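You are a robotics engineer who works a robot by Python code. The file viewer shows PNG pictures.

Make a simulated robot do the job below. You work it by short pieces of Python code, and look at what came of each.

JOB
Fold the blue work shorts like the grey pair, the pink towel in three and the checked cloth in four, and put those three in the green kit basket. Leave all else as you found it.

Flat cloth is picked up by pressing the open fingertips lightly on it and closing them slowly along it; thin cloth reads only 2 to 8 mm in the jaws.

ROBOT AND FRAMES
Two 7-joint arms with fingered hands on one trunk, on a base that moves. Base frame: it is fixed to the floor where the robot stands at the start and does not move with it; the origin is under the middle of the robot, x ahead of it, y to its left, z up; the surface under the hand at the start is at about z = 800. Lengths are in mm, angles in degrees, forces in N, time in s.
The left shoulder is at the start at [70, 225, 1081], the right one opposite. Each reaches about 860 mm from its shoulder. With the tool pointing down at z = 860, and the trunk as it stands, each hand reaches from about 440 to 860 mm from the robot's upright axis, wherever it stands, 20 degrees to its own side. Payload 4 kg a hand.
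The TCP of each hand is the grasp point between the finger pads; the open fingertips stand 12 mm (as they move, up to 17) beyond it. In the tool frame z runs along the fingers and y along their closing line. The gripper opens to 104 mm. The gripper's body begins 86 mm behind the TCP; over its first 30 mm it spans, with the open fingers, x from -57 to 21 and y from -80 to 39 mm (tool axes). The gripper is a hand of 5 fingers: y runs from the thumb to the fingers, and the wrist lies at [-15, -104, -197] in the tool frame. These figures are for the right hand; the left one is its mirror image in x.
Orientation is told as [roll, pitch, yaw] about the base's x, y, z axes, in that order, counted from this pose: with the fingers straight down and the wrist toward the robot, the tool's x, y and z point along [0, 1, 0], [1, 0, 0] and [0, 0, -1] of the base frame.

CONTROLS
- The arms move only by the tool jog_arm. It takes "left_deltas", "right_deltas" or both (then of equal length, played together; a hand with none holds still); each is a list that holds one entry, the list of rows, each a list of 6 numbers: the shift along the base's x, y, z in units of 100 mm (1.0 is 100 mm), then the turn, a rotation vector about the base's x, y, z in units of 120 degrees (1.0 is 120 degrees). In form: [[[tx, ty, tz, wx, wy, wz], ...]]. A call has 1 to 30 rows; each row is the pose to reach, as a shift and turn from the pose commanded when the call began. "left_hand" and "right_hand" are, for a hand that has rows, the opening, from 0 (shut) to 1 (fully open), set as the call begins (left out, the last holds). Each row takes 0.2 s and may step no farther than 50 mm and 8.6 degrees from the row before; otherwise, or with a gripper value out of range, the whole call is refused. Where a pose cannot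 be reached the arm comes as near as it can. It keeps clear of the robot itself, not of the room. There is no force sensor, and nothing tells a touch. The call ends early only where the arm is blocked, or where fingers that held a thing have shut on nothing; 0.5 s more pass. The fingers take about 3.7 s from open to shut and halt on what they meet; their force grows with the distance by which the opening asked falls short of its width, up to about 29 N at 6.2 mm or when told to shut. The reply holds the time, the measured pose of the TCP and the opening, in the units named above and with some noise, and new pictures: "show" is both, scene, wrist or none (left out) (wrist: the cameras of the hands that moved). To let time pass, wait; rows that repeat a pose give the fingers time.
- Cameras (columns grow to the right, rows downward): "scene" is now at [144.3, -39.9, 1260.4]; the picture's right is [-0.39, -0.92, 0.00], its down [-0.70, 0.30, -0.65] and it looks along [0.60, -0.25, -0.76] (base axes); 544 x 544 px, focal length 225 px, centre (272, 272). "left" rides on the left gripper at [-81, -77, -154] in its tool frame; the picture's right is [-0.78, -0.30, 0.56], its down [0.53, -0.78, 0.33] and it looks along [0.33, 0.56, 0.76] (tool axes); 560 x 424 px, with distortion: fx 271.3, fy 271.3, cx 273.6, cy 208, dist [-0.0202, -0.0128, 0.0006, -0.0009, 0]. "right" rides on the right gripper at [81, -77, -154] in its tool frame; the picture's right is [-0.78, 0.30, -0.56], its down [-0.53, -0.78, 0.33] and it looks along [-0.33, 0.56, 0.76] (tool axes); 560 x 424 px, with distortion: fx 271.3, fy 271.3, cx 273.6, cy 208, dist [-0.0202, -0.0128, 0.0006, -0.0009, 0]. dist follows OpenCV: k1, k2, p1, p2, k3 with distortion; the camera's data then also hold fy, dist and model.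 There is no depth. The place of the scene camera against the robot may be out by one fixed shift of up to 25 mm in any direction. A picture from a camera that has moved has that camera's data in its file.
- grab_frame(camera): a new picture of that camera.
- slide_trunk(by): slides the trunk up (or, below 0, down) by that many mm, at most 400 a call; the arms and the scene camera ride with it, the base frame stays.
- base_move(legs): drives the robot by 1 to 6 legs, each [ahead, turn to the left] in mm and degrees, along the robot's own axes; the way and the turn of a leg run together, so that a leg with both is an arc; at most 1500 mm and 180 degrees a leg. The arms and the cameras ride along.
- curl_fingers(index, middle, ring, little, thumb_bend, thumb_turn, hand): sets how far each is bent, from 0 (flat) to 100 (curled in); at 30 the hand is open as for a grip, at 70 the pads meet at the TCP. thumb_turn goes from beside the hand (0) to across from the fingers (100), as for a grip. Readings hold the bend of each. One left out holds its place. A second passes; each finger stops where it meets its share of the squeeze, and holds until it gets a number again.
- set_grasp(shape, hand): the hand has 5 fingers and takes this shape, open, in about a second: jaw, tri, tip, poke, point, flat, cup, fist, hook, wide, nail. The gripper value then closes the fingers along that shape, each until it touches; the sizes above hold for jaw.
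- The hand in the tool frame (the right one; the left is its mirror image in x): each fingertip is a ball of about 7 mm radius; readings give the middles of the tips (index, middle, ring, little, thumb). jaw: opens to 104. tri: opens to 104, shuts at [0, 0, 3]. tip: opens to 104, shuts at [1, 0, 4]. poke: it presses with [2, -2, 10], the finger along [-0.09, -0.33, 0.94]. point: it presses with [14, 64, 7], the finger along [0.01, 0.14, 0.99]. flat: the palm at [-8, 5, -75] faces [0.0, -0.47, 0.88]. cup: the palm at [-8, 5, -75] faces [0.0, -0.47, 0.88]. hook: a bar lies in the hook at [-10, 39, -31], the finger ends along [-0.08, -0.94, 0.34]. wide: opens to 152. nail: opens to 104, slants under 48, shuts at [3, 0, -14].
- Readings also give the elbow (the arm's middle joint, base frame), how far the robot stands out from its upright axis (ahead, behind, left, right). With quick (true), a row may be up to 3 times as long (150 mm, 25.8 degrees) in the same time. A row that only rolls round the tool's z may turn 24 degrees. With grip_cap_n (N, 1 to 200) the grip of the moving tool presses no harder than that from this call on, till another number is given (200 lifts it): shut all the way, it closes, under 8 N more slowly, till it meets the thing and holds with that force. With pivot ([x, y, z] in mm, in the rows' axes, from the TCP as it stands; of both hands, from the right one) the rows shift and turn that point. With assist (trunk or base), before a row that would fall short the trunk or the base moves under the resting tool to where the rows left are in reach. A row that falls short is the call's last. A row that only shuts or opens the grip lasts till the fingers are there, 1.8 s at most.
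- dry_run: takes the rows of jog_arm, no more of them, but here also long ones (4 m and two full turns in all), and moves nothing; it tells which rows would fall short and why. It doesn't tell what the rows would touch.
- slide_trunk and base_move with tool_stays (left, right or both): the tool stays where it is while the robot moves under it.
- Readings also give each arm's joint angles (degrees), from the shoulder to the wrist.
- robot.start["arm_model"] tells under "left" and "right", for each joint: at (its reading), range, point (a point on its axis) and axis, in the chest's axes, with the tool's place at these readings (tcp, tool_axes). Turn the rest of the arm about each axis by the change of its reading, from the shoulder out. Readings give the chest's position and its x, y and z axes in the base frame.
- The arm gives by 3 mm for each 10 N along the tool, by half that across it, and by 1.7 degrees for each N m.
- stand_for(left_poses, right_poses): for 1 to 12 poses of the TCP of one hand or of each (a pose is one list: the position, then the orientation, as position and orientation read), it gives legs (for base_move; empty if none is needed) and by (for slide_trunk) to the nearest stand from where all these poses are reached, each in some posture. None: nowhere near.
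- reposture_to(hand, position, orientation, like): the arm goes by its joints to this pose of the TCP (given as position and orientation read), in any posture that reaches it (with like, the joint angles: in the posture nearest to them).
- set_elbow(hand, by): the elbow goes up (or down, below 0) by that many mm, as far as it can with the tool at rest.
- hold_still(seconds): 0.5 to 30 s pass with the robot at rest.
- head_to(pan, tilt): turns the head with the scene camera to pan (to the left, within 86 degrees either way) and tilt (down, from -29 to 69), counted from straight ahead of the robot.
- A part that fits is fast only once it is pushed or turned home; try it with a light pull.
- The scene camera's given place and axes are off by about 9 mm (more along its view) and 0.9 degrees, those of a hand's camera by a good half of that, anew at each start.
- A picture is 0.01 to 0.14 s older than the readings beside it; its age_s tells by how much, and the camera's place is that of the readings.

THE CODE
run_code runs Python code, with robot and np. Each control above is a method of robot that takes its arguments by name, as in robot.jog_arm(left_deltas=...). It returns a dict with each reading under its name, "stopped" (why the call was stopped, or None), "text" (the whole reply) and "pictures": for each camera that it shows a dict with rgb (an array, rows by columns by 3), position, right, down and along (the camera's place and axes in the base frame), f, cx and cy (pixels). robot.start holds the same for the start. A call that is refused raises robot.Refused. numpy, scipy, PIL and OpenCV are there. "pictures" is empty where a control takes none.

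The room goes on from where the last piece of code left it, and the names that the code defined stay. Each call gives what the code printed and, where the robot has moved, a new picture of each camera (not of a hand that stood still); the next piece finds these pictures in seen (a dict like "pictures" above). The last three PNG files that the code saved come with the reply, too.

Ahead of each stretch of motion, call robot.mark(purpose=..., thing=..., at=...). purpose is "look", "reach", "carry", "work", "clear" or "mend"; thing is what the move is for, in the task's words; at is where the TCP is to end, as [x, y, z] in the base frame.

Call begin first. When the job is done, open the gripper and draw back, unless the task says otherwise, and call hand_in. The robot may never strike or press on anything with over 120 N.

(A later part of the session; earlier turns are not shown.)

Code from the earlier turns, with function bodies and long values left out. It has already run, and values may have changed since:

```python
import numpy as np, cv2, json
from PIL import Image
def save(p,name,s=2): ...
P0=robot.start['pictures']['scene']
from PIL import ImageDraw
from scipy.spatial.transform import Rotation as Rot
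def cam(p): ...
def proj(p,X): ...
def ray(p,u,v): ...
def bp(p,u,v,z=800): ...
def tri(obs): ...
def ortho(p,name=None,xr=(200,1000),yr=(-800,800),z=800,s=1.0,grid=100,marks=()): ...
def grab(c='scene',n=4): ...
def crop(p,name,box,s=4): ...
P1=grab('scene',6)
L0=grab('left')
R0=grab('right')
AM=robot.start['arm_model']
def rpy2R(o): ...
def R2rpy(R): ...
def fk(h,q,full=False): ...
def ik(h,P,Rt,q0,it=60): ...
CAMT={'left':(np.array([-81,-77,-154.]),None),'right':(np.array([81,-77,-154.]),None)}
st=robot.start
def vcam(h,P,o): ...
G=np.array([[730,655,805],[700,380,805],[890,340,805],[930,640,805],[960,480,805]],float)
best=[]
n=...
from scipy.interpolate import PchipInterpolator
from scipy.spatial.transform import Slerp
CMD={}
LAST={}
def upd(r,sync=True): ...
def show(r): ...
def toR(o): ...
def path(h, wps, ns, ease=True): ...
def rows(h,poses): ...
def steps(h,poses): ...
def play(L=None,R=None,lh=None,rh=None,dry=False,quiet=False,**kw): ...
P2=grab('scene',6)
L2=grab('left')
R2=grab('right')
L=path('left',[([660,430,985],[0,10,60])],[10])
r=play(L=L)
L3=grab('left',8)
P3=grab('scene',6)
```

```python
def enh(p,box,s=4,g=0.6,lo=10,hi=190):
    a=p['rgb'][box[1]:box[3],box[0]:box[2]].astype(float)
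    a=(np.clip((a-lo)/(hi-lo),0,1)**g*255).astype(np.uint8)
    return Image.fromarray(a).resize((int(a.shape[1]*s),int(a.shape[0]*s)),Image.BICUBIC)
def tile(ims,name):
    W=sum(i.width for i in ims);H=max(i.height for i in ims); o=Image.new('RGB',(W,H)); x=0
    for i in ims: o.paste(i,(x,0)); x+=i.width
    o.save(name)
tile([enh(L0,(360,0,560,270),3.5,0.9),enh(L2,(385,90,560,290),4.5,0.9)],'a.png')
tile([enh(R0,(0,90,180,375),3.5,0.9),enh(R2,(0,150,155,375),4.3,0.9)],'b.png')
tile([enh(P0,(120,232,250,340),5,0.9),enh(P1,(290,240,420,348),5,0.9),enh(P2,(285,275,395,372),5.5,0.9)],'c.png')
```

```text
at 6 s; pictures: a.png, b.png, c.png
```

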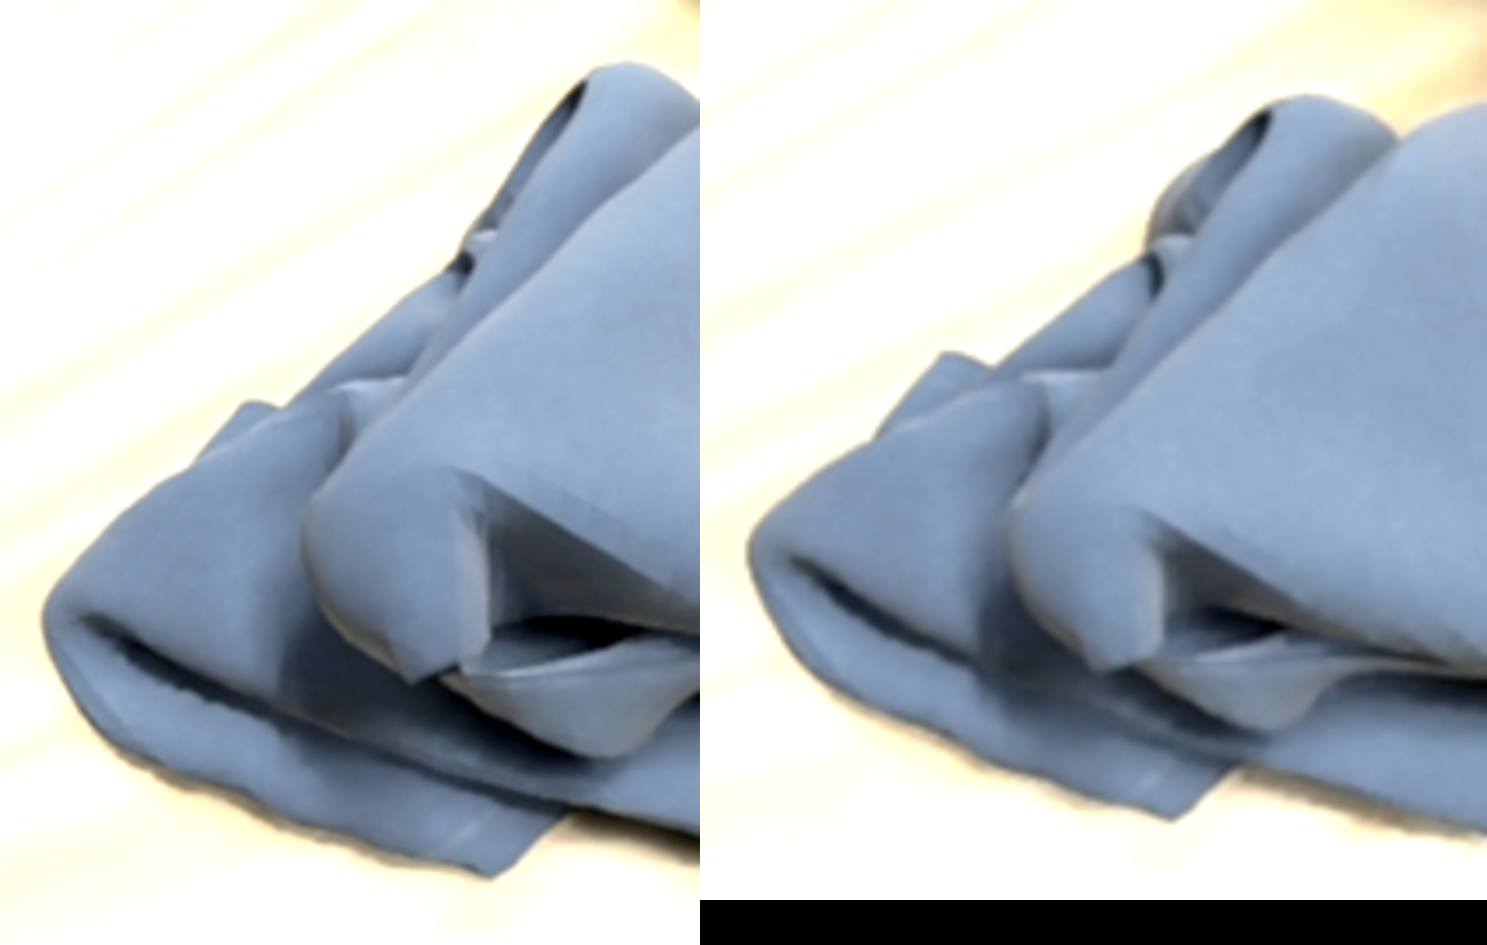

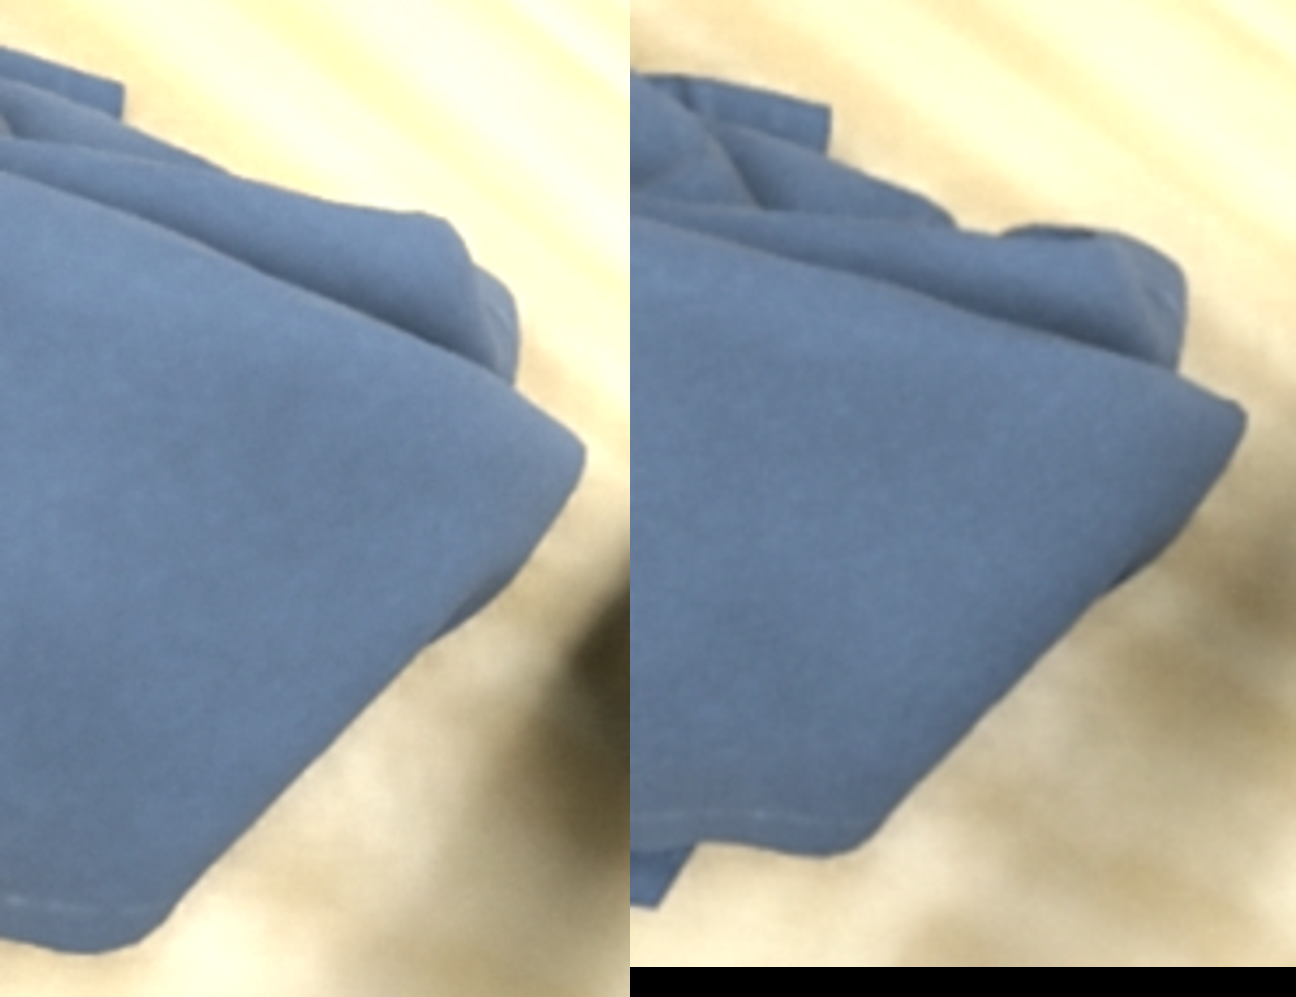

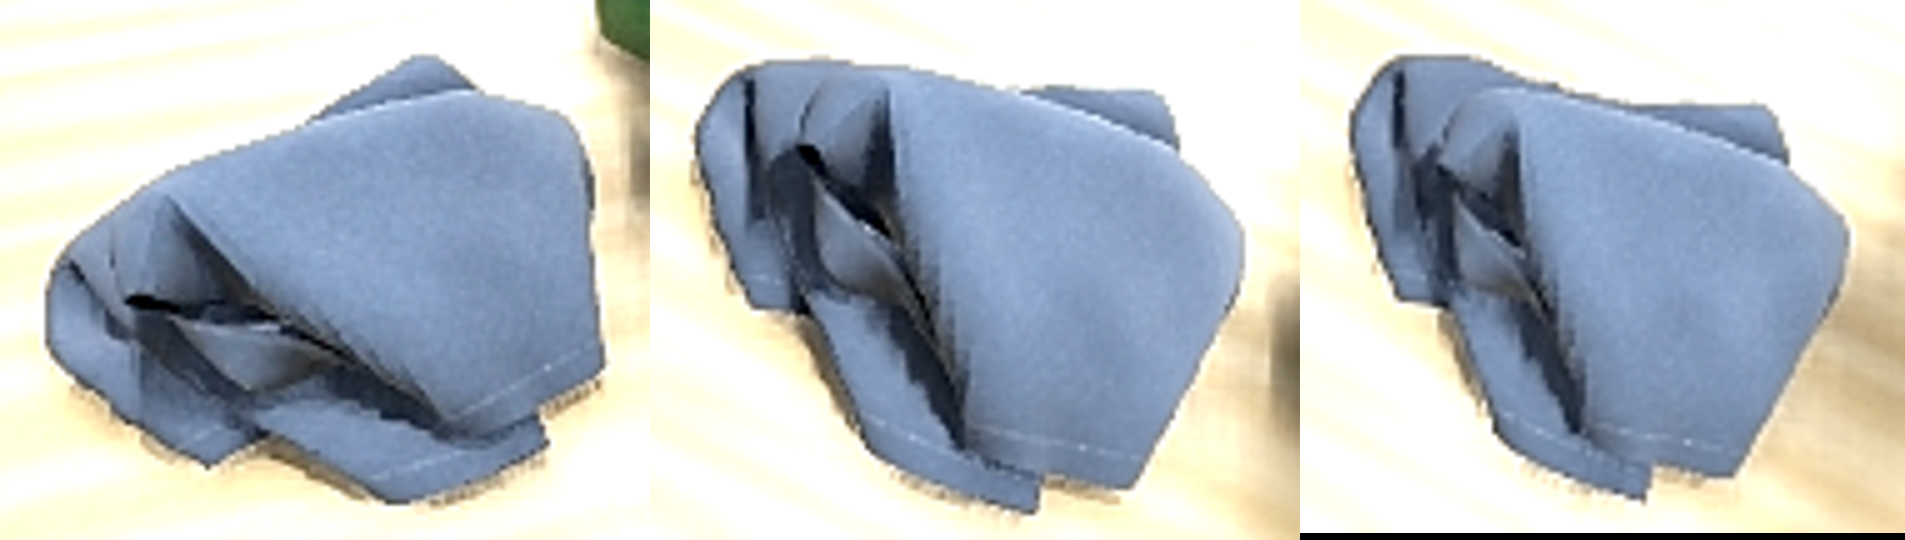

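```python
IM=dict(P0=P0,P1=P1,P2=P2,P3=P3,L0=L0,L2=L2,L3=L3,R0=R0,R2=R2)
OBS={
'A':dict(L0=(500,250.6),L2=(489.9,272),P0=(161.6,325.6),P1=(310.4,301.8),P2=(303,329.4)),
'B':dict(P0=(229.6,321),P1=(367,342.8),P2=(347.9,366.1),R2=(6.3,361.2)),
'C':dict(L0=(340.5,281),L2=(373,292),P0=(83,332),P1=(260.5,267),P2=(261,297)),
'D':dict(P1=(166,278.5),P2=(182,308.5)),
'G':dict(R0=(35.1,113.4),R2=(46.7,174.4),L0=(431.4,114.9),L2=(439.4,168.2)),
'E1':dict(L3=(535,114.5),P3=(283,226),P0=(65,236.5),L0=(227.5,134),L2=(269,167)),
'E2':dict(L3=(254.5,140),P3=(201.5,222.5),P1=(192.5,191)),
'E3':dict(L3=(406,238.5),P3=(254,246)),
'LB1':dict(P0=(274.5,242),P1=(472,304),P2=(433,335),R0=(253,289),R2=(203,299)),
'LB2':dict(P0=(310.5,259),P1=(513,355),P2=(459,379),R2=(209,380)),
'LB3':dict(P0=(308,270),P1=(496,363),P2=(447,384),R0=(247,399),R2=(199,378)),
'LB4':dict(P0=(274.5,252),P1=(460,313),P2=(425,341),R0=(236,291),R2=(194,301)),
}
def montage(items,name,hw=12,s=7,nc=9):
    W=2*hw*s; nr=(len(items)+nc-1)//nc; o=Image.new('RGB',(W*nc,W*nr))
    for i,(lab,p,u,v) in enumerate(items):
        M=np.array([[1/s,0,u-hw-0.5+0.5/s],[0,1/s,v-hw-0.5+0.5/s]])
        a=cv2.warpAffine(p['rgb'],M,(W,W),flags=cv2.INTER_CUBIC|cv2.WARP_INVERSE_MAP)
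        I=Image.fromarray(a); d=ImageDraw.Draw(I); c=W/2
        d.line([(c-5,c),(c+5,c)],fill='red'); d.line([(c,c-5),(c,c+5)],fill='red'); d.text((2,2),lab,fill='red'); d.rectangle([0,0,W-1,W-1],outline='black')
        o.paste(I,((i%nc)*W,(i//nc)*W))
    o.save(name)
montage([(k+' '+n,IM[n],*uv) for k in OBS for n,uv in OBS[k].items()],'m.png')
```

```text
at 6 s; pictures: m.png
```

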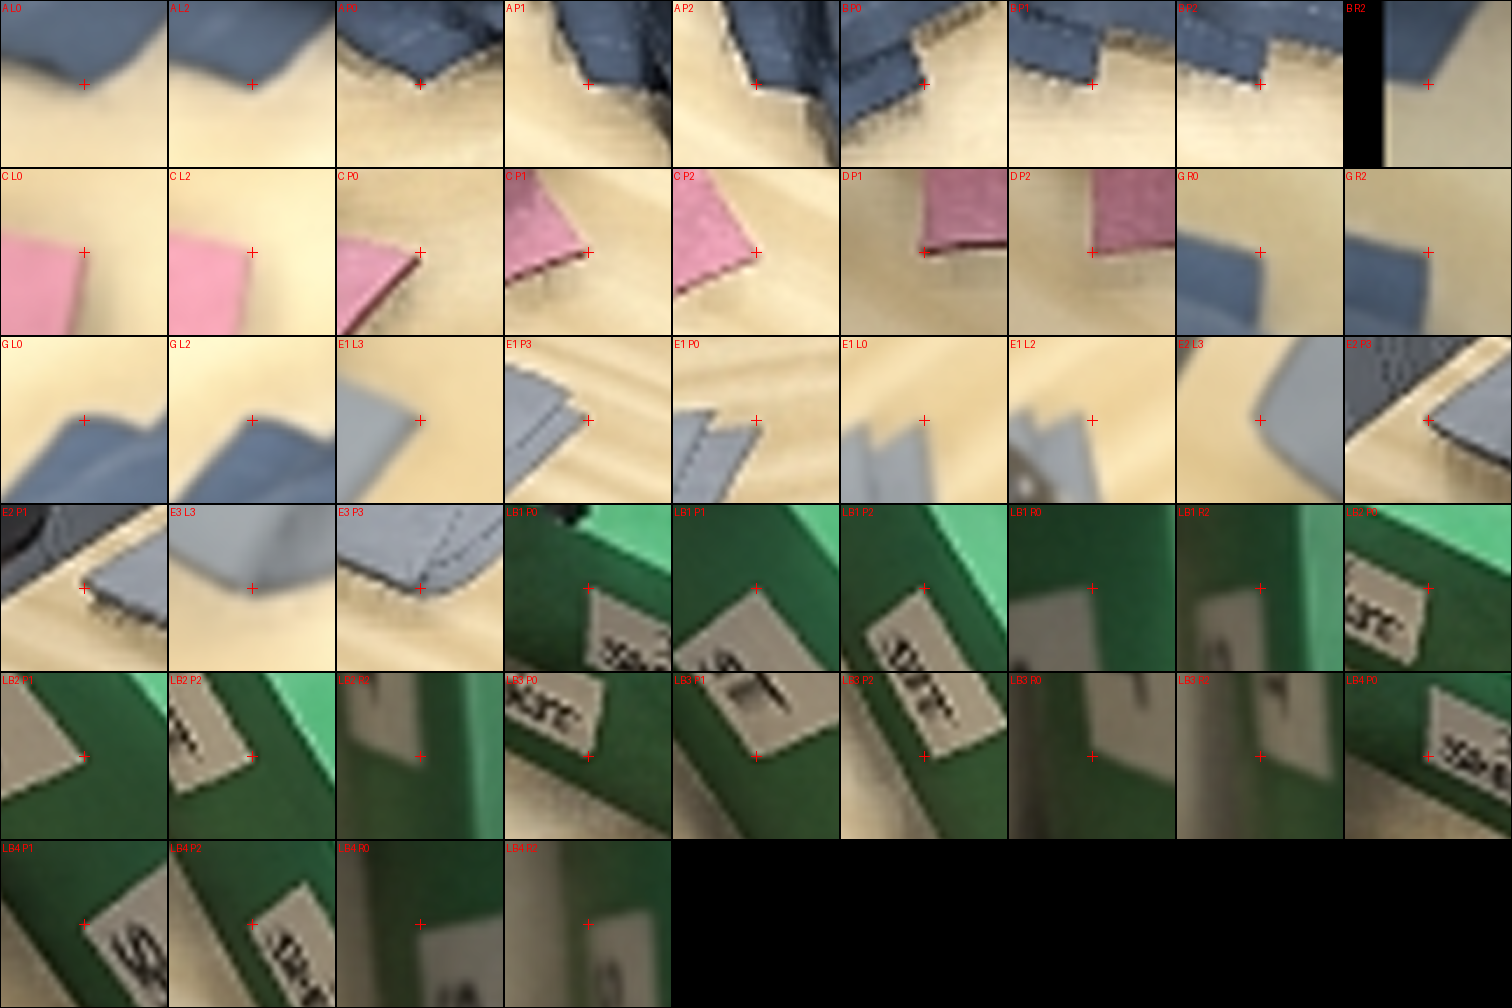

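```python
def adj(k,n,du,dv): u,v=OBS[k][n]; OBS[k][n]=(u+du,v+dv)
for a in [('A','L0',0.3,1.2),('A','L2',0.3,1.2),('B','R2',0,0.5),('C','L0',0.3,0),('C','L2',-0.3,0),('C','P0',0.3,0.6),('C','P2',0.3,0.6),('G','R0',0.5,0.3),('G','L0',-1.5,-1),('G','L2',-0.5,-0.5),('E1','L3',0.7,-0.5),('E1','P3',0.3,-0.5),('E1','P0',1.2,0.7),('E1','L0',0.3,0.3),('E1','L2',-1.2,-1.2),('E2','L3',-0.8,0),('E2','P1',-0.3,-0.8),('E3','L3',0,1),('E3','P3',0,0.7),('LB1','P0',0.5,0),('LB1','P1',0.3,0),('LB2','P1',0.5,0.8),('LB2','P2',0,0.6),('LB2','R2',0.7,1.8),('LB3','P1',0.3,0.4),('LB3','P2',1,0.6),('LB3','R0',0.5,0),('LB4','P1',0,0.5),('LB4','P2',0,0.7),('LB4','R0',-0.3,1.2),('LB4','R2',0,-0.3)]: adj(*a)
from scipy.optimize import least_squares
KIND={'P':'scene','L':'left','R':'right'}
CAL={'scene':np.zeros(6),'left':np.zeros(6),'right':np.zeros(6),'shift':np.zeros(3)}
def corr(p,kind,C=None):
    C=C or CAL; x=C[kind]; c,R=cam(p); q=dict(p)
    c=c+R.T@x[:3]+(C['shift'] if kind=='scene' else 0)
    R=Rot.from_rotvec(np.radians(x[3:])).as_matrix()@R
    q.update(position=c,right=R[0],down=R[1],along=R[2]); return q
KNOWN=[]  # (image name, X, uv, sigma)
ZPRI={}
def solve():
    ks=list(OBS); X0=np.array([tri([(IM[n],*uv) for n,uv in OBS[k].items()])[0] for k in ks])
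    def unp(x): return {'scene':x[:6],'left':x[6:12],'right':x[12:18],'shift':x[18:21]},x[21:].reshape(-1,3)
    def res(x):
        C,X=unp(x); cs={n:corr(IM[n],KIND[n[0]],C) for n in IM}; o=[]
        for k,Xk in zip(ks,X):
            for n,uv in OBS[k].items(): o+=list((proj(cs[n],Xk)-uv)/0.6)
            if k in ZPRI: o.append((Xk[2]-ZPRI[k][0])/ZPRI[k][1])
        for n,Xk,uv,sg in KNOWN: o+=list((proj(cs[n],Xk)-uv)/sg)
        o+=list(x[:6]/[5,5,7,.55,.55,.55])+list(x[6:12]/[3,3,4,.35,.35,.35])+list(x[12:18]/[3,3,4,.35,.35,.35])+list(x[18:21]/10)
        return np.array(o)
    s=least_squares(res,np.r_[np.zeros(21),X0.ravel()],loss='soft_l1'); C,X=unp(s.x); CAL.update(C)
    print({k:v.round(2).tolist() for k,v in CAL.items()})
    for k,Xk in zip(ks,X): print(k,Xk.round(1),{n:(proj(corr(IM[n],KIND[n[0]]),Xk)-uv).round(1).tolist() for n,uv in OBS[k].items()})
solve()
def tips(r,h): return np.array(r[h+'_position'])+np.array(r[h+'_fingertips'])@rpy2R(r[h+'_orientation']).T
def tipview(p,X,hw=20,s=7):
    u,v=proj(p,X); W=int(2*hw*s)
    M=np.array([[1/s,0,u-hw-0.5+0.5/s],[0,1/s,v-hw-0.5+0.5/s]])
    I=Image.fromarray(cv2.warpAffine(p['rgb'],M,(W,W),flags=cv2.INTER_CUBIC|cv2.WARP_INVERSE_MAP)); d=ImageDraw.Draw(I)
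    rr=7*p['f']/np.dot(X-p['position'],p['along'])*s; d.ellipse([W/2-rr,W/2-rr,W/2+rr,W/2+rr],outline='red'); return I
TL=tips(robot.start,'left');TR=tips(robot.start,'right')
tile([tipview(corr(L0,'left'),TL[4]),tipview(corr(L0,'left'),TL[0]),tipview(corr(R0,'right'),TR[4]),tipview(corr(R0,'right'),TR[0])],'a.png')
tile([tipview(corr(p,'scene'),X,14,8) for p,X in ((P0,TL[4]),(P0,TL[0]),(P0,TR[4]),(P1,TL[4]),(P1,TR[4]),(P1,TR[0]))],'b.png')
```

```text
{'scene': [1.64, -7.35, 4.81, -0.53, -0.33, 1.26], 'left': [0.44, 3.92, -1.75, 0.38, -0.27, 0.08], 'right': [-1.11, -1.03, 0.36, 0.15, -0.03, -0.14], 'shift': [4.86, -6.78, 5.08]}
A [473.3  78.4 798.5] {'L0': [0.1, -0.2], 'L2': [-0.1, 0.1], 'P0': [0.3, 0.0], 'P1': [-0.4, -0.2], 'P2': [-0.5, 0.1]}
B [423.7 -66.3 806.8] {'P0': [0.0, -0.1], 'P1': [0.1, -0.0], 'P2': [-0.2, 0.2], 'R2': [-0.0, -0.0]}
C [520.  239.3 797.4] {'L0': [-0.2, 0.2], 'L2': [0.0, -0.0], 'P0': [0.0, -0.1], 'P1': [0.2, 0.2], 'P2': [0.3, 0.1]}
D [373.7 445.4 795.1] {'P1': [-0.1, 0.0], 'P2': [0.1, -0.0]}
G [646.5  40.4 810.6] {'R0': [-0.1, -0.0], 'R2': [0.1, -0.0], 'L0': [-0.3, 0.2], 'L2': [0.7, -0.2]}
E1 [899.6 328.2 797. ] {'L3': [-0.0, 0.0], 'P3': [0.3, -0.0], 'P0': [0.0, -0.0], 'L0': [0.0, 0.1], 'L2': [-0.1, -0.1]}
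E2 [746.8 653.4 804.6] {'L3': [0.1, 0.0], 'P3': [-0.4, -0.2], 'P1': [0.2, 0.0]}
E3 [716.5 377.4 802.5] {'L3': [0.1, 0.0], 'P3': [-0.5, -0.0]}
LB1 [ 576.6 -239.8  864.3] {'P0': [-0.1, -0.3], 'P1': [0.1, 0.2], 'P2': [-0.2, 0.1], 'R0': [-0.1, -0.2], 'R2': [0.2, 0.2]}
LB2 [ 482.2 -296.5  865.6] {'P0': [-0.1, 0.3], 'P1': [0.0, -0.1], 'P2': [0.3, 0.0], 'R2': [-0.1, -0.0]}
LB3 [ 481.1 -295.6  826.5] {'P0': [0.1, 0.1], 'P1': [-0.1, -0.0], 'P2': [0.5, -0.2], 'R0': [-0.2, -0.1], 'R2': [-0.0, 0.1]}
LB4 [ 576.3 -239.2  825.1] {'P0': [-0.2, 0.3], 'P1': [0.1, 0.0], 'P2': [-0.4, -0.4], 'R0': [0.2, -0.0], 'R2': [0.1, 0.2]}
at 6 s; pictures: a.png, b.png
```

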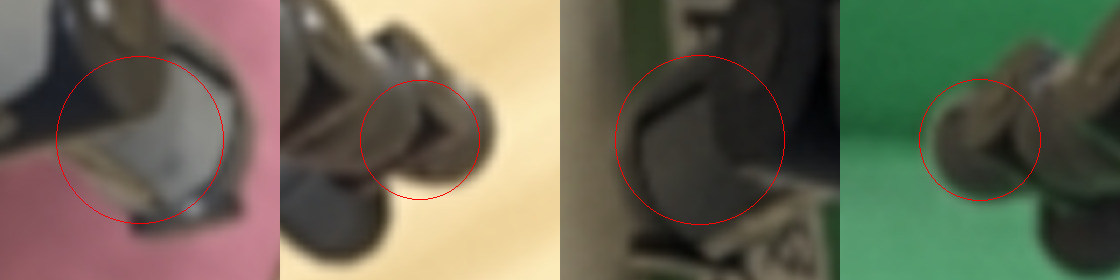

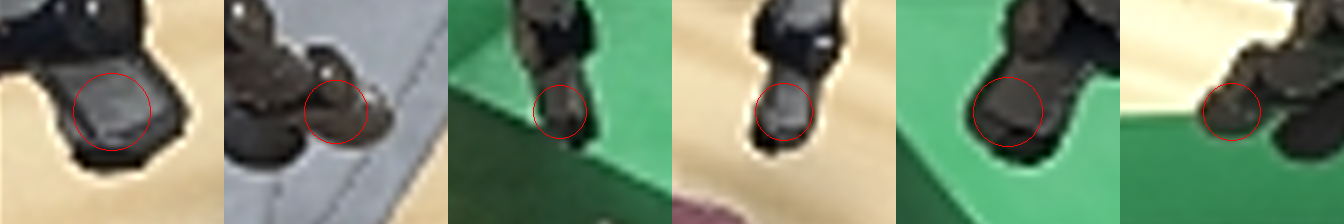

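```python
for n,kind,X,d,sg in (('L0','left',TL[0],(2.0,-1.2),1.5),('R0','right',TR[0],(1.7,-0.7),1.5),('P0','scene',TL[0],(2.5,1.0),1.0),('P1','scene',TR[0],(-0.2,0.2),1.0)):
    KNOWN.append((n,X,proj(corr(IM[n],kind),X)+d,sg))
solve()
def G_(c='scene',n=5): return corr(grab(c,n),c)
C={n:corr(IM[n],KIND[n[0]]) for n in IM}
print(tri([(C['P0'],241,306),(C['P1'],387,337.6),(C['P2'],363.7,361.7),(C['R0'],43,358.6),(C['R2'],54.7,346.5)]))
print(tri([(C['L0'],485.7,192),(C['L2'],482.8,237),(C['P0'],150,294.4),(C['P1'],322.4,275)]))
H=np.array([[473,78,799],[424,-66,807],[646,40,810],[600,150,820],[560,70,870],[660,-70,850],[600,-130,830]],float)
for h,P,o in (('left',[540,190,1000],[0,0,-25]),('left',[560,160,1020],[0,10,-25]),('right',[480,-120,1000],[0,0,20]),('right',[500,-130,1020],[0,10,25])):
    p=vcam(h,P,o); print(h,P,o,p['position'].round(),proj(p,H).round().tolist())
```

```text
{'scene': [2.81, -7.78, 4.12, -0.49, -0.36, 1.11], 'left': [-1.04, 5.17, -3.08, 0.31, -0.25, 0.0], 'right': [-2.03, -0.98, -1.28, 0.22, -0.03, -0.26], 'shift': [4.35, -3.75, 6.2]}
A [472.   80.1 801.2] {'L0': [0.1, -0.3], 'L2': [-0.0, 0.1], 'P0': [0.3, 0.0], 'P1': [-0.5, -0.3], 'P2': [-0.5, 0.1]}
B [422.6 -64.5 808.5] {'P0': [0.2, -0.1], 'P1': [0.1, -0.0], 'P2': [-0.1, 0.2], 'R2': [-0.1, -0.1]}
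C [518.7 240.3 800.8] {'L0': [-0.4, 0.2], 'L2': [0.1, 0.0], 'P0': [0.1, -0.1], 'P1': [0.2, 0.1], 'P2': [0.3, 0.1]}
D [374.  447.5 796.9] {'P1': [-0.1, 0.0], 'P2': [0.1, -0.1]}
G [645.4  41.4 811.7] {'R0': [-0.1, -0.1], 'R2': [0.2, -0.0], 'L0': [-0.3, 0.3], 'L2': [0.8, -0.2]}
E1 [896.7 328.  800.7] {'L3': [-0.1, 0.0], 'P3': [0.2, -0.1], 'P0': [0.0, 0.1], 'L0': [-0.1, -0.0], 'L2': [0.0, -0.1]}
E2 [745.4 651.9 808.3] {'L3': [0.0, 0.0], 'P3': [-0.3, -0.1], 'P1': [0.2, 0.0]}
E3 [714.9 377.2 806.1] {'L3': [0.1, 0.0], 'P3': [-0.4, -0.0]}
LB1 [ 574.6 -238.   866.2] {'P0': [-0.1, -0.3], 'P1': [0.1, 0.2], 'P2': [-0.2, 0.1], 'R0': [-0.1, -0.2], 'R2': [0.1, 0.2]}
LB2 [ 480.5 -294.5  867.3] {'P0': [-0.1, 0.3], 'P1': [-0.0, -0.1], 'P2': [0.3, 0.0], 'R2': [-0.0, -0.0]}
LB3 [ 479.4 -293.6  828.1] {'P0': [0.1, 0.1], 'P1': [-0.1, -0.0], 'P2': [0.5, -0.2], 'R0': [-0.1, -0.0], 'R2': [-0.0, 0.1]}
LB4 [ 574.4 -237.4  827. ] {'P0': [-0.2, 0.4], 'P1': [0.1, 0.0], 'P2': [-0.4, -0.4], 'R0': [0.2, -0.0], 'R2': [0.0, 0.3]}
(array([ 454.57043546, -101.43042927,  805.19242416]), [array([ 0.3, -0.5]), array([-0.5,  0.3]), array([0.2, 0.1]), array([-0.7, -0.8]), array([-0.2,  0.2])])
(array([505.86383028,  73.2073779 , 875.0641862 ]), [array([2.1, 1.8]), array([-1.9,  1.1]), array([ 1.7, -0.1]), array([ 0. , -1.3])])
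left [540, 190, 1000] [0, 0, -25] [ 436.  149. 1155.] [[473.0, 247.0], [606.0, 153.0], [363.0, 156.0], [339.0, 233.0], [394.0, 181.0], [394.0, 72.0], [466.0, 53.0]]
left [560, 160, 1020] [0, 10, -25] [ 481.  107. 1186.] [[452.0, 254.0], [577.0, 169.0], [349.0, 161.0], [330.0, 240.0], [383.0, 198.0], [380.0, 75.0], [451.0, 57.0]]
right [480, -120, 1000] [0, 0, 20] [ 380.  -70. 1154.] [[68.0, 169.0], [116.0, 290.0], [198.0, 133.0], [125.0, 79.0], [146.0, 113.0], [262.0, 174.0], [258.0, 231.0]]
right [500, -130, 1020] [0, 10, 25] [ 421.  -77. 1185.] [[81.0, 143.0], [112.0, 261.0], [211.0, 117.0], [143.0, 57.0], [154.0, 96.0], [268.0, 165.0], [256.0, 222.0]]
at 6 s; pictures: none, as the robot has not moved
```

```python
robot.mark(purpose='reach',thing='blue work shorts',at=[490,-120,1005])
L=path('left',[([560,175,1015],[0,10,-25])],[12]); R=path('right',[([490,-120,1005],[0,5,18])],[12])
print(steps('left',L),steps('right',R))
r=play(L,R,lh=0.6,rh=0.6)
r=upd(robot.head_to(pan=0,tilt=58),sync=False)
L4=G_('left',6);R4=G_('right',6);P4=G_('scene',6)
enh(L4,(290,0,560,330),3.2,0.8,10,210).save('a.png'); enh(R4,(0,30,300,350),3.2,0.7,10,190).save('b.png'); 
print(r['left_fingertips'],r['right_fingertips'])
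save(P4,'c.png')
```

```text
(np.float64(24.602224524026557), np.float64(7.5892857142857375)) (np.float64(14.204290837235652), np.float64(1.6651538587448949))
t 9.3 stopped None chest [0.2, 0.1, 1232.0] base [-1.0, -0.5, -0.0]
  left [559.5, 174.5, 1015.7] [0.1, 9.8, -25.1] w 64.1 q [60.3, 40.3, -49.9, 102.3, 59.6, -88.0, 23.0] elb [304.0, 427.0, 1114.0]
  right [489.6, -119.4, 1006.0] [0.0, 4.8, 17.9] w 61.9 q [56.4, 40.1, -54.4, 121.7, -131.3, 91.6, -133.1] elb [295.0, -425.0, 1096.0]
[[-6.6, 38.1, 3.5], [11.1, 38.2, 4.2], [26.3, 38.6, -0.3], [43.3, 41.6, -12.0], [0.2, -39.2, 3.8]] [[5.6, 37.7, 4.8], [-11.3, 37.6, 3.8], [-26.8, 38.9, -0.7], [-42.4, 41.6, -12.1], [-0.4, -39.5, 3.2]]
at 11 s; pictures: scene, right, left, a.png, b.png, c.png
```

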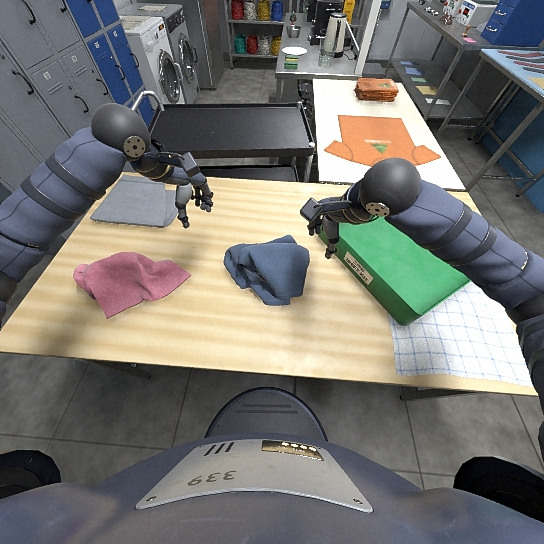

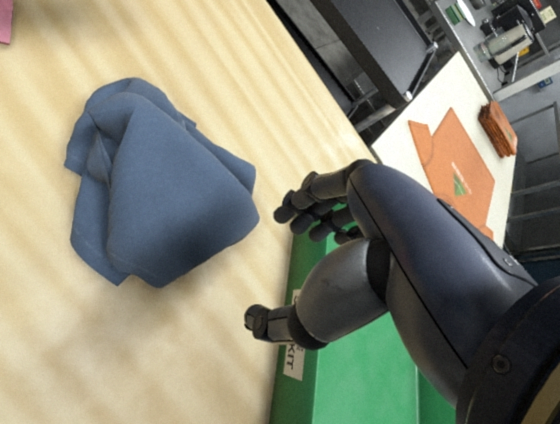

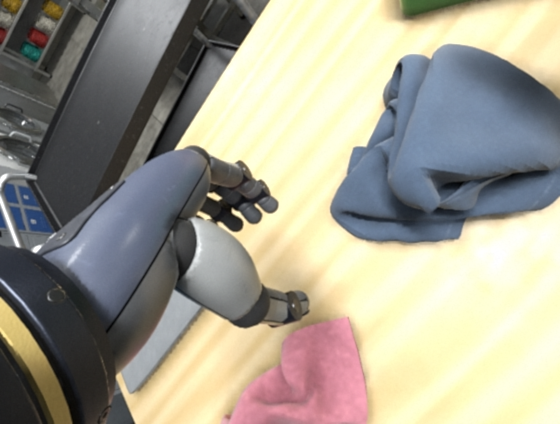

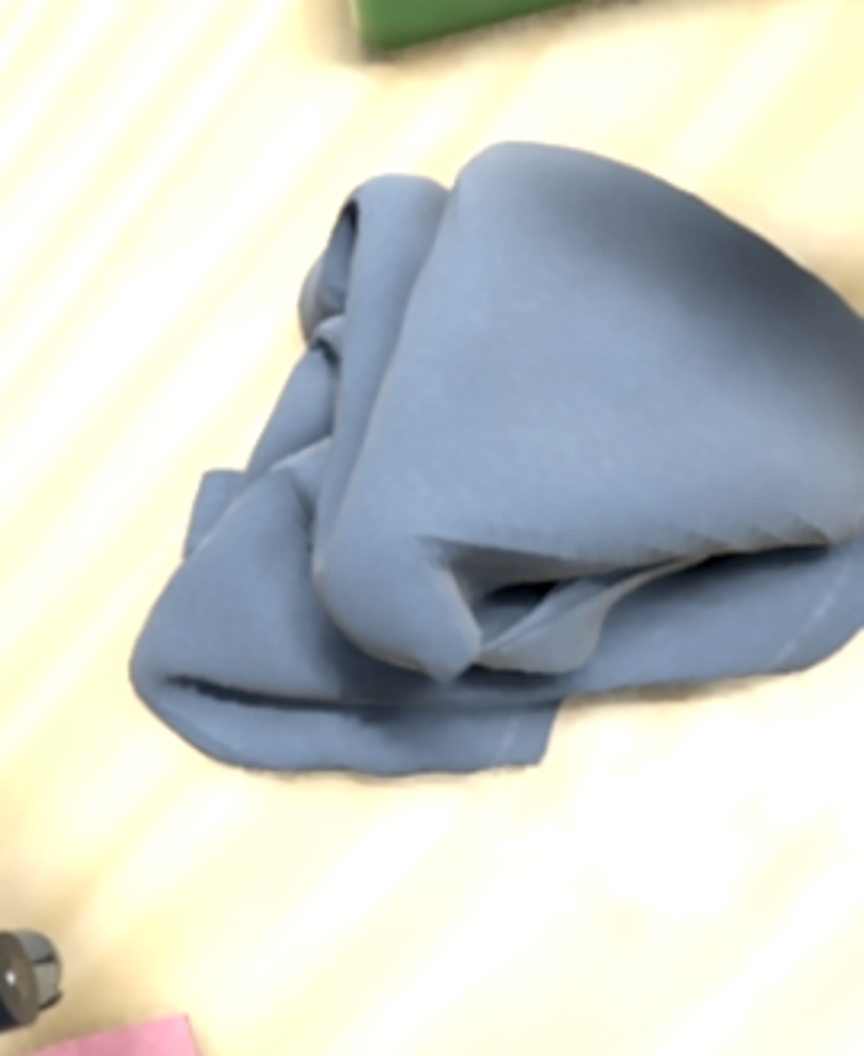

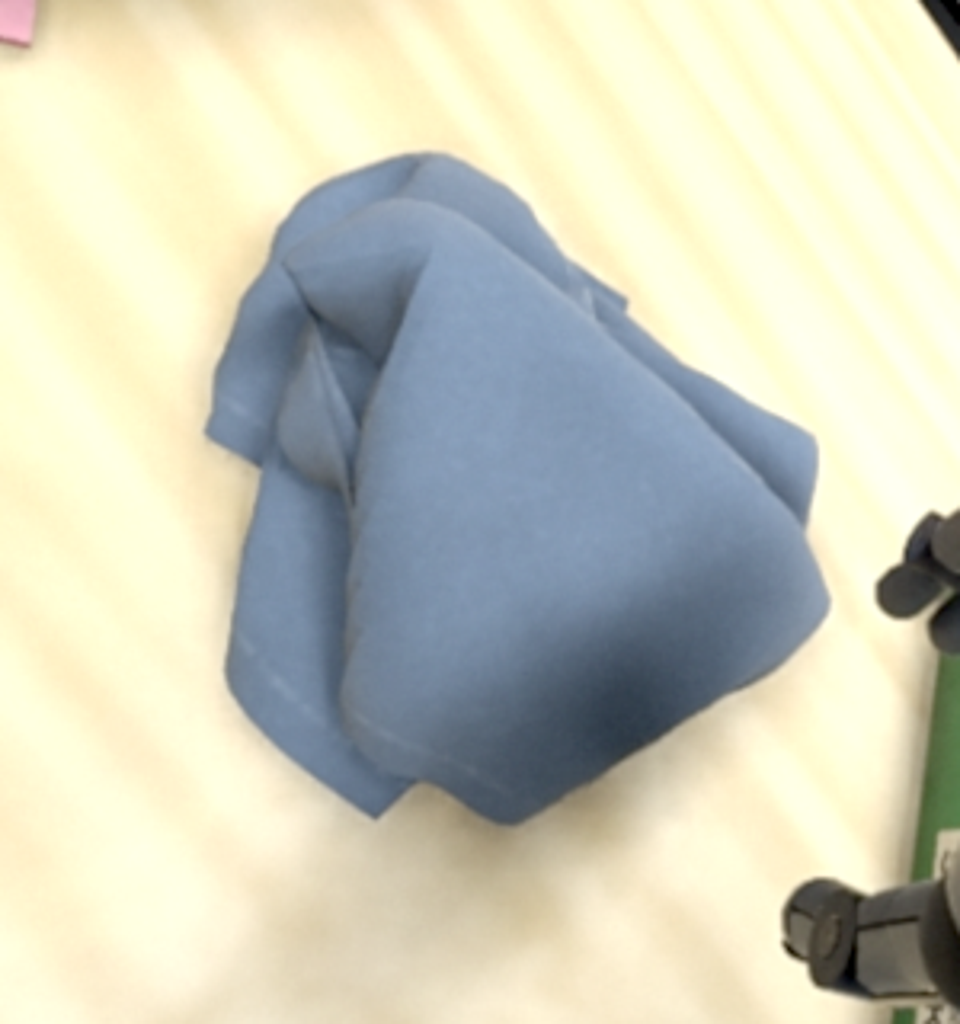

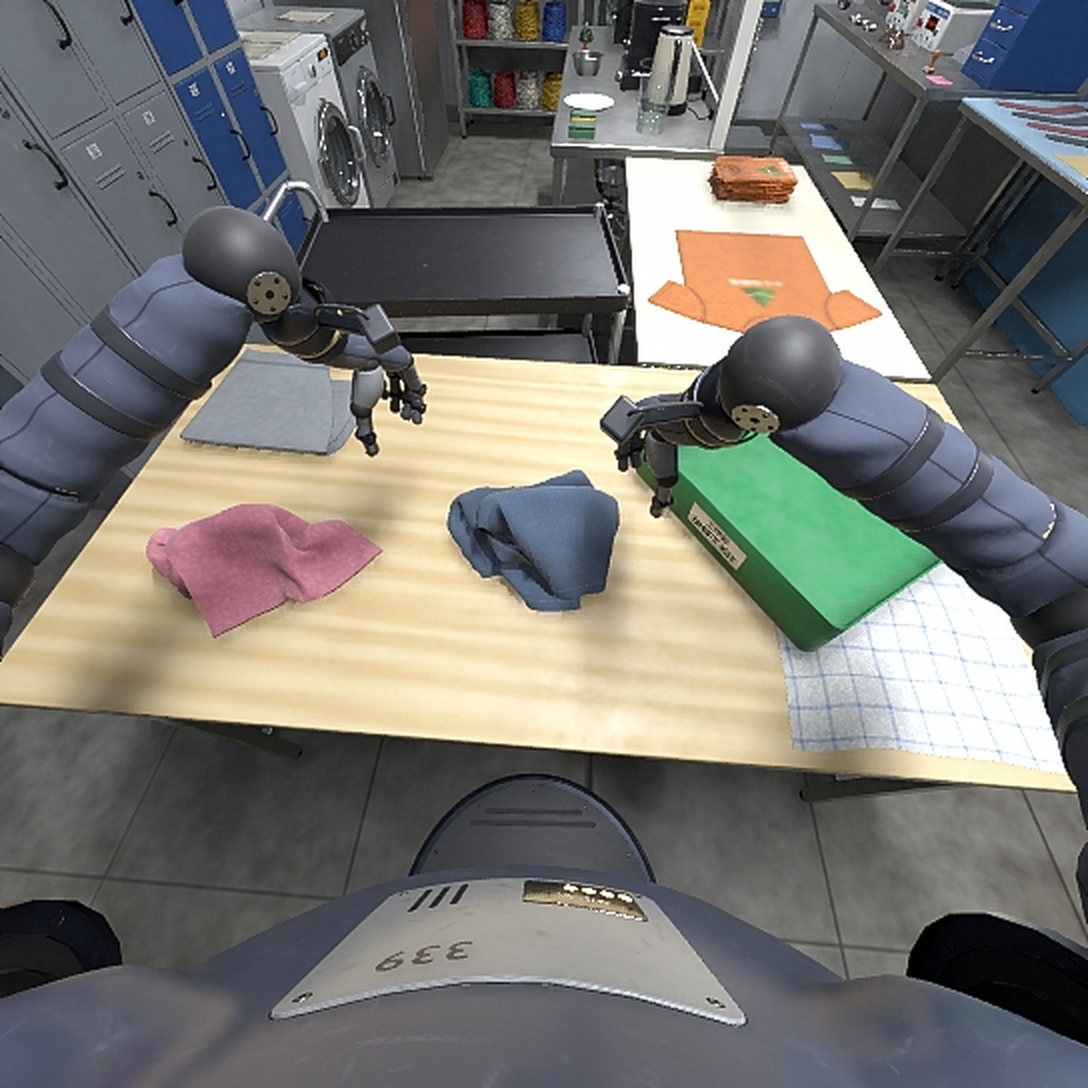

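```python
robot.mark(purpose='reach',thing='blue work shorts (hem of the upper leg)',at=[470,-100,811])
R=path('right',[([470,-100,880],[0,0,45]),([470,-100,825],None),([470,-100,811],None)],[5,3,3])
print(steps('right',R))
r=play(R=R,rh=0.45)
print(r['right_fingertips'],r['right_bend'])
R5=G_('right',3);L5=G_('left',3)
enh(R5,(60,80,400,424),3,0.7,10,190).save('a.png'); enh(L5,(340,0,560,260),4,0.8,10,210).save('b.png')
```

```text
(np.float64(30.591398920692825), np.float64(5.920718206734042))
t 13.1 stopped None chest [-1.0, 0.0, 1231.1] base [-1.0, -0.5, -0.0]
  left [558.8, 174.8, 1016.1] [0.0, 9.7, -24.9] w 64.1 q [60.4, 40.3, -49.8, 102.3, 59.7, -88.0, 23.1] elb [304.0, 427.0, 1113.0]
  right [470.1, -99.1, 816.8] [-0.2, -0.8, 44.7] w 45.4 q [40.0, 44.5, -68.7, 109.6, -139.4, 49.9, -160.2] elb [235.0, -443.0, 1046.0]
[[5.3, 29.6, 3.7], [-11.1, 28.6, 3.5], [-27.4, 30.3, -0.5], [-43.6, 32.9, -12.3], [-0.6, -31.0, 2.5]] [53.0, 53.0, 52.0, 52.0, 54.0, 100.0]
at 13 s; pictures: scene, right, a.png, b.png
```

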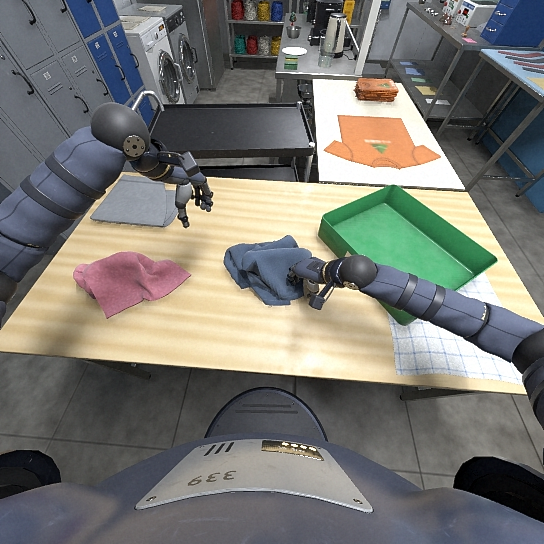

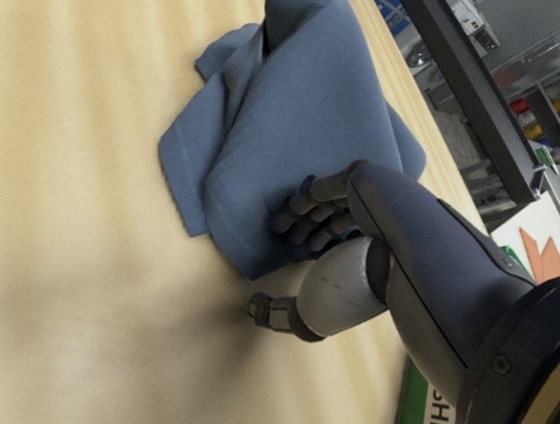

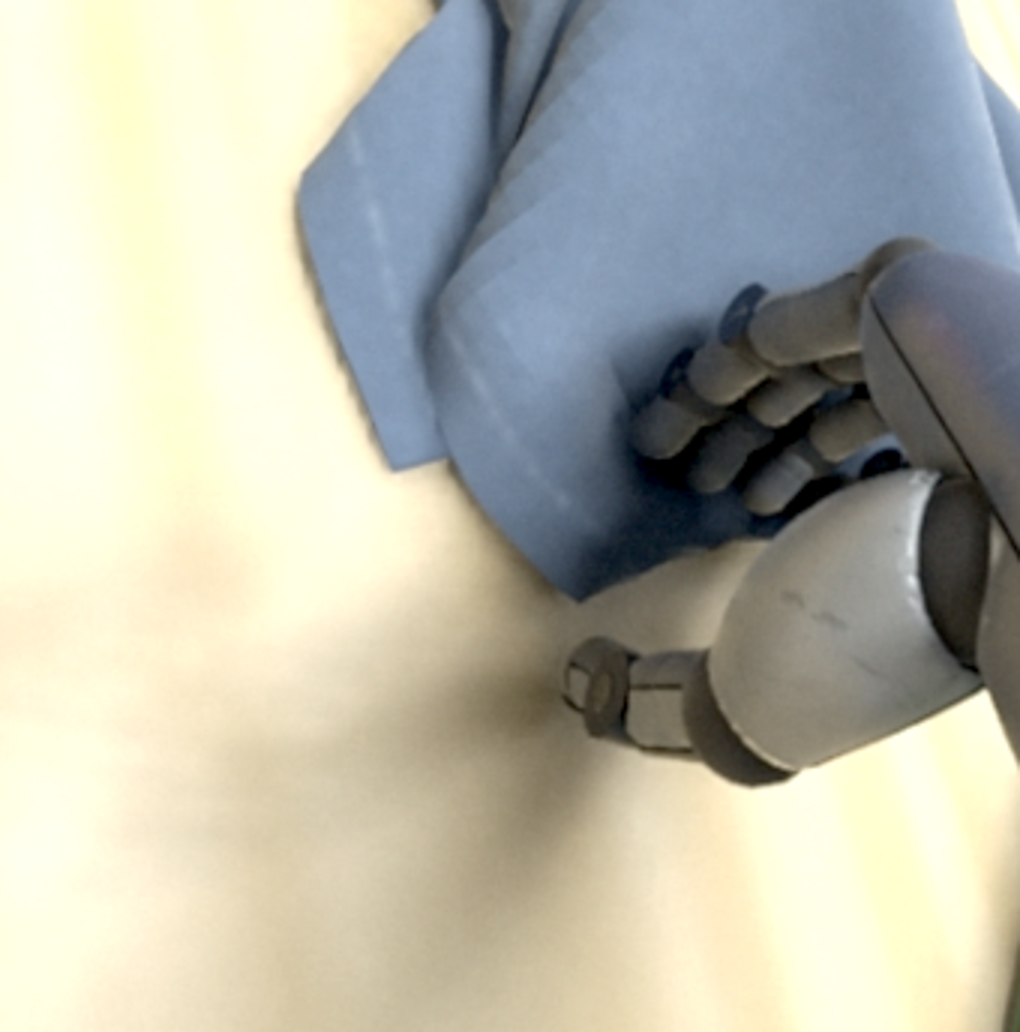

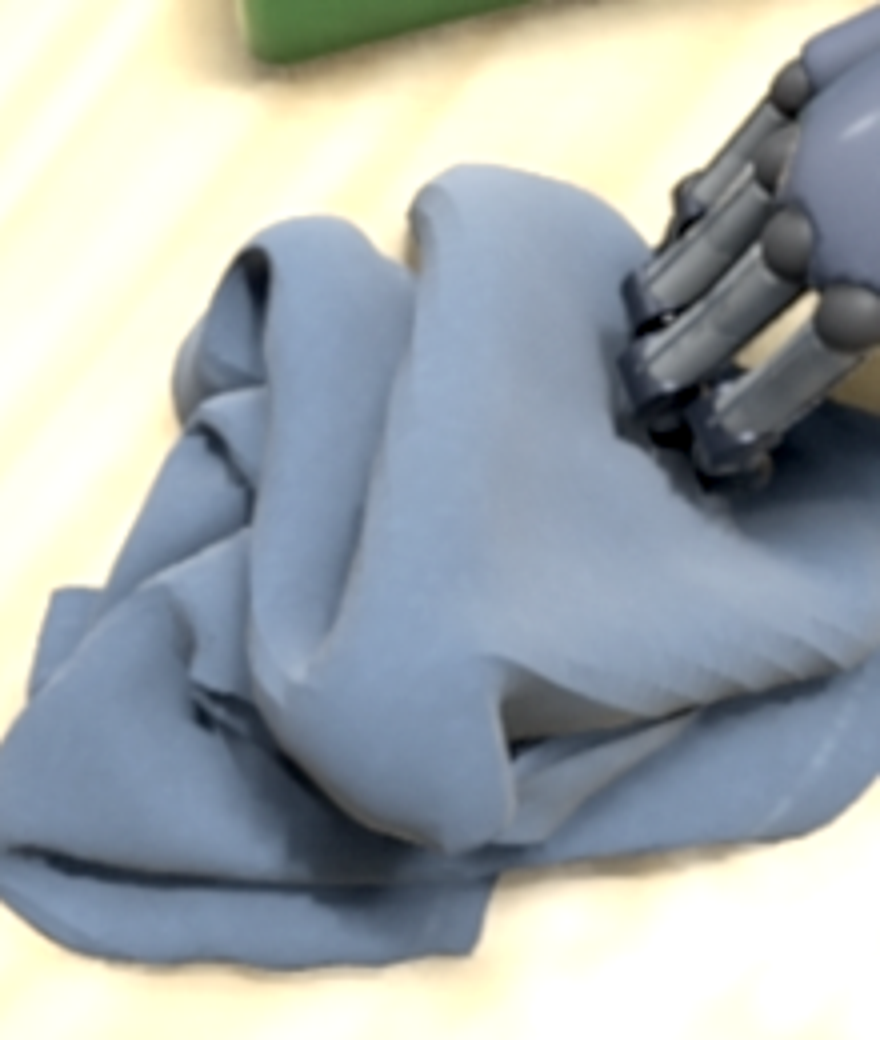

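```python
R=path('right',[([470,-100,814],None),([470,-100,812],None)],[2,8],ease=False)
r=play(R=R,rh=0.0)
print(r['right_fingertips'],r['right_bend'])
R6=G_('right',2)
robot.mark(purpose='work',thing='blue work shorts (lift the upper leg to open the heap)',at=[470,-110,930])
R=path('right',[([470,-110,930],[0,0,35])],[6])
r=play(R=R)
R7=G_('right',3);L7=G_('left',3);P7=G_('scene',3)
tile([enh(R6,(120,100,400,424),2.5,0.7,10,190),enh(R7,(0,100,400,424),2.5,0.7,10,190)],'a.png'); enh(L7,(300,0,560,260),4,0.8,10,210).save('b.png'); enh(P7,(200,200,380,330),6,0.8,10,210).save('c.png')
```

```text
t 15.6 stopped None chest [-0.4, 0.2, 1231.0] base [-1.0, -0.5, -0.0]
  left [559.0, 175.2, 1016.0] [0.0, 9.8, -24.9] w 64.1 q [60.4, 40.3, -49.8, 102.3, 59.7, -88.0, 23.1] elb [304.0, 427.0, 1113.0]
  right [469.7, -98.6, 816.2] [-0.1, -0.3, 44.7] w 0.0 q [40.3, 44.3, -68.9, 109.5, -139.1, 50.5, -160.3] elb [237.0, -442.0, 1046.0]
[[6.3, 4.8, 5.1], [-12.1, 3.9, 3.7], [-28.8, -0.2, -0.7], [-42.5, 2.1, -12.5], [1.4, -9.0, 3.5]] [68.0, 70.0, 72.0, 72.0, 70.0, 100.0]
t 17.2 stopped None chest [0.4, 0.1, 1231.0] base [-1.0, -0.5, -0.0]
  left [559.7, 175.2, 1015.7] [0.0, 9.8, -24.9] w 64.1 q [60.4, 40.3, -49.8, 102.3, 59.7, -88.1, 23.1] elb [304.0, 427.0, 1113.0]
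  right [469.6, -110.2, 931.2] [-0.1, 0.2, 35.1] w 0.0 q [48.8, 47.4, -62.2, 123.0, -134.7, 68.9, -146.6] elb [254.0, -456.0, 1082.0]
at 17 s; pictures: scene, right, a.png, b.png, c.png
```

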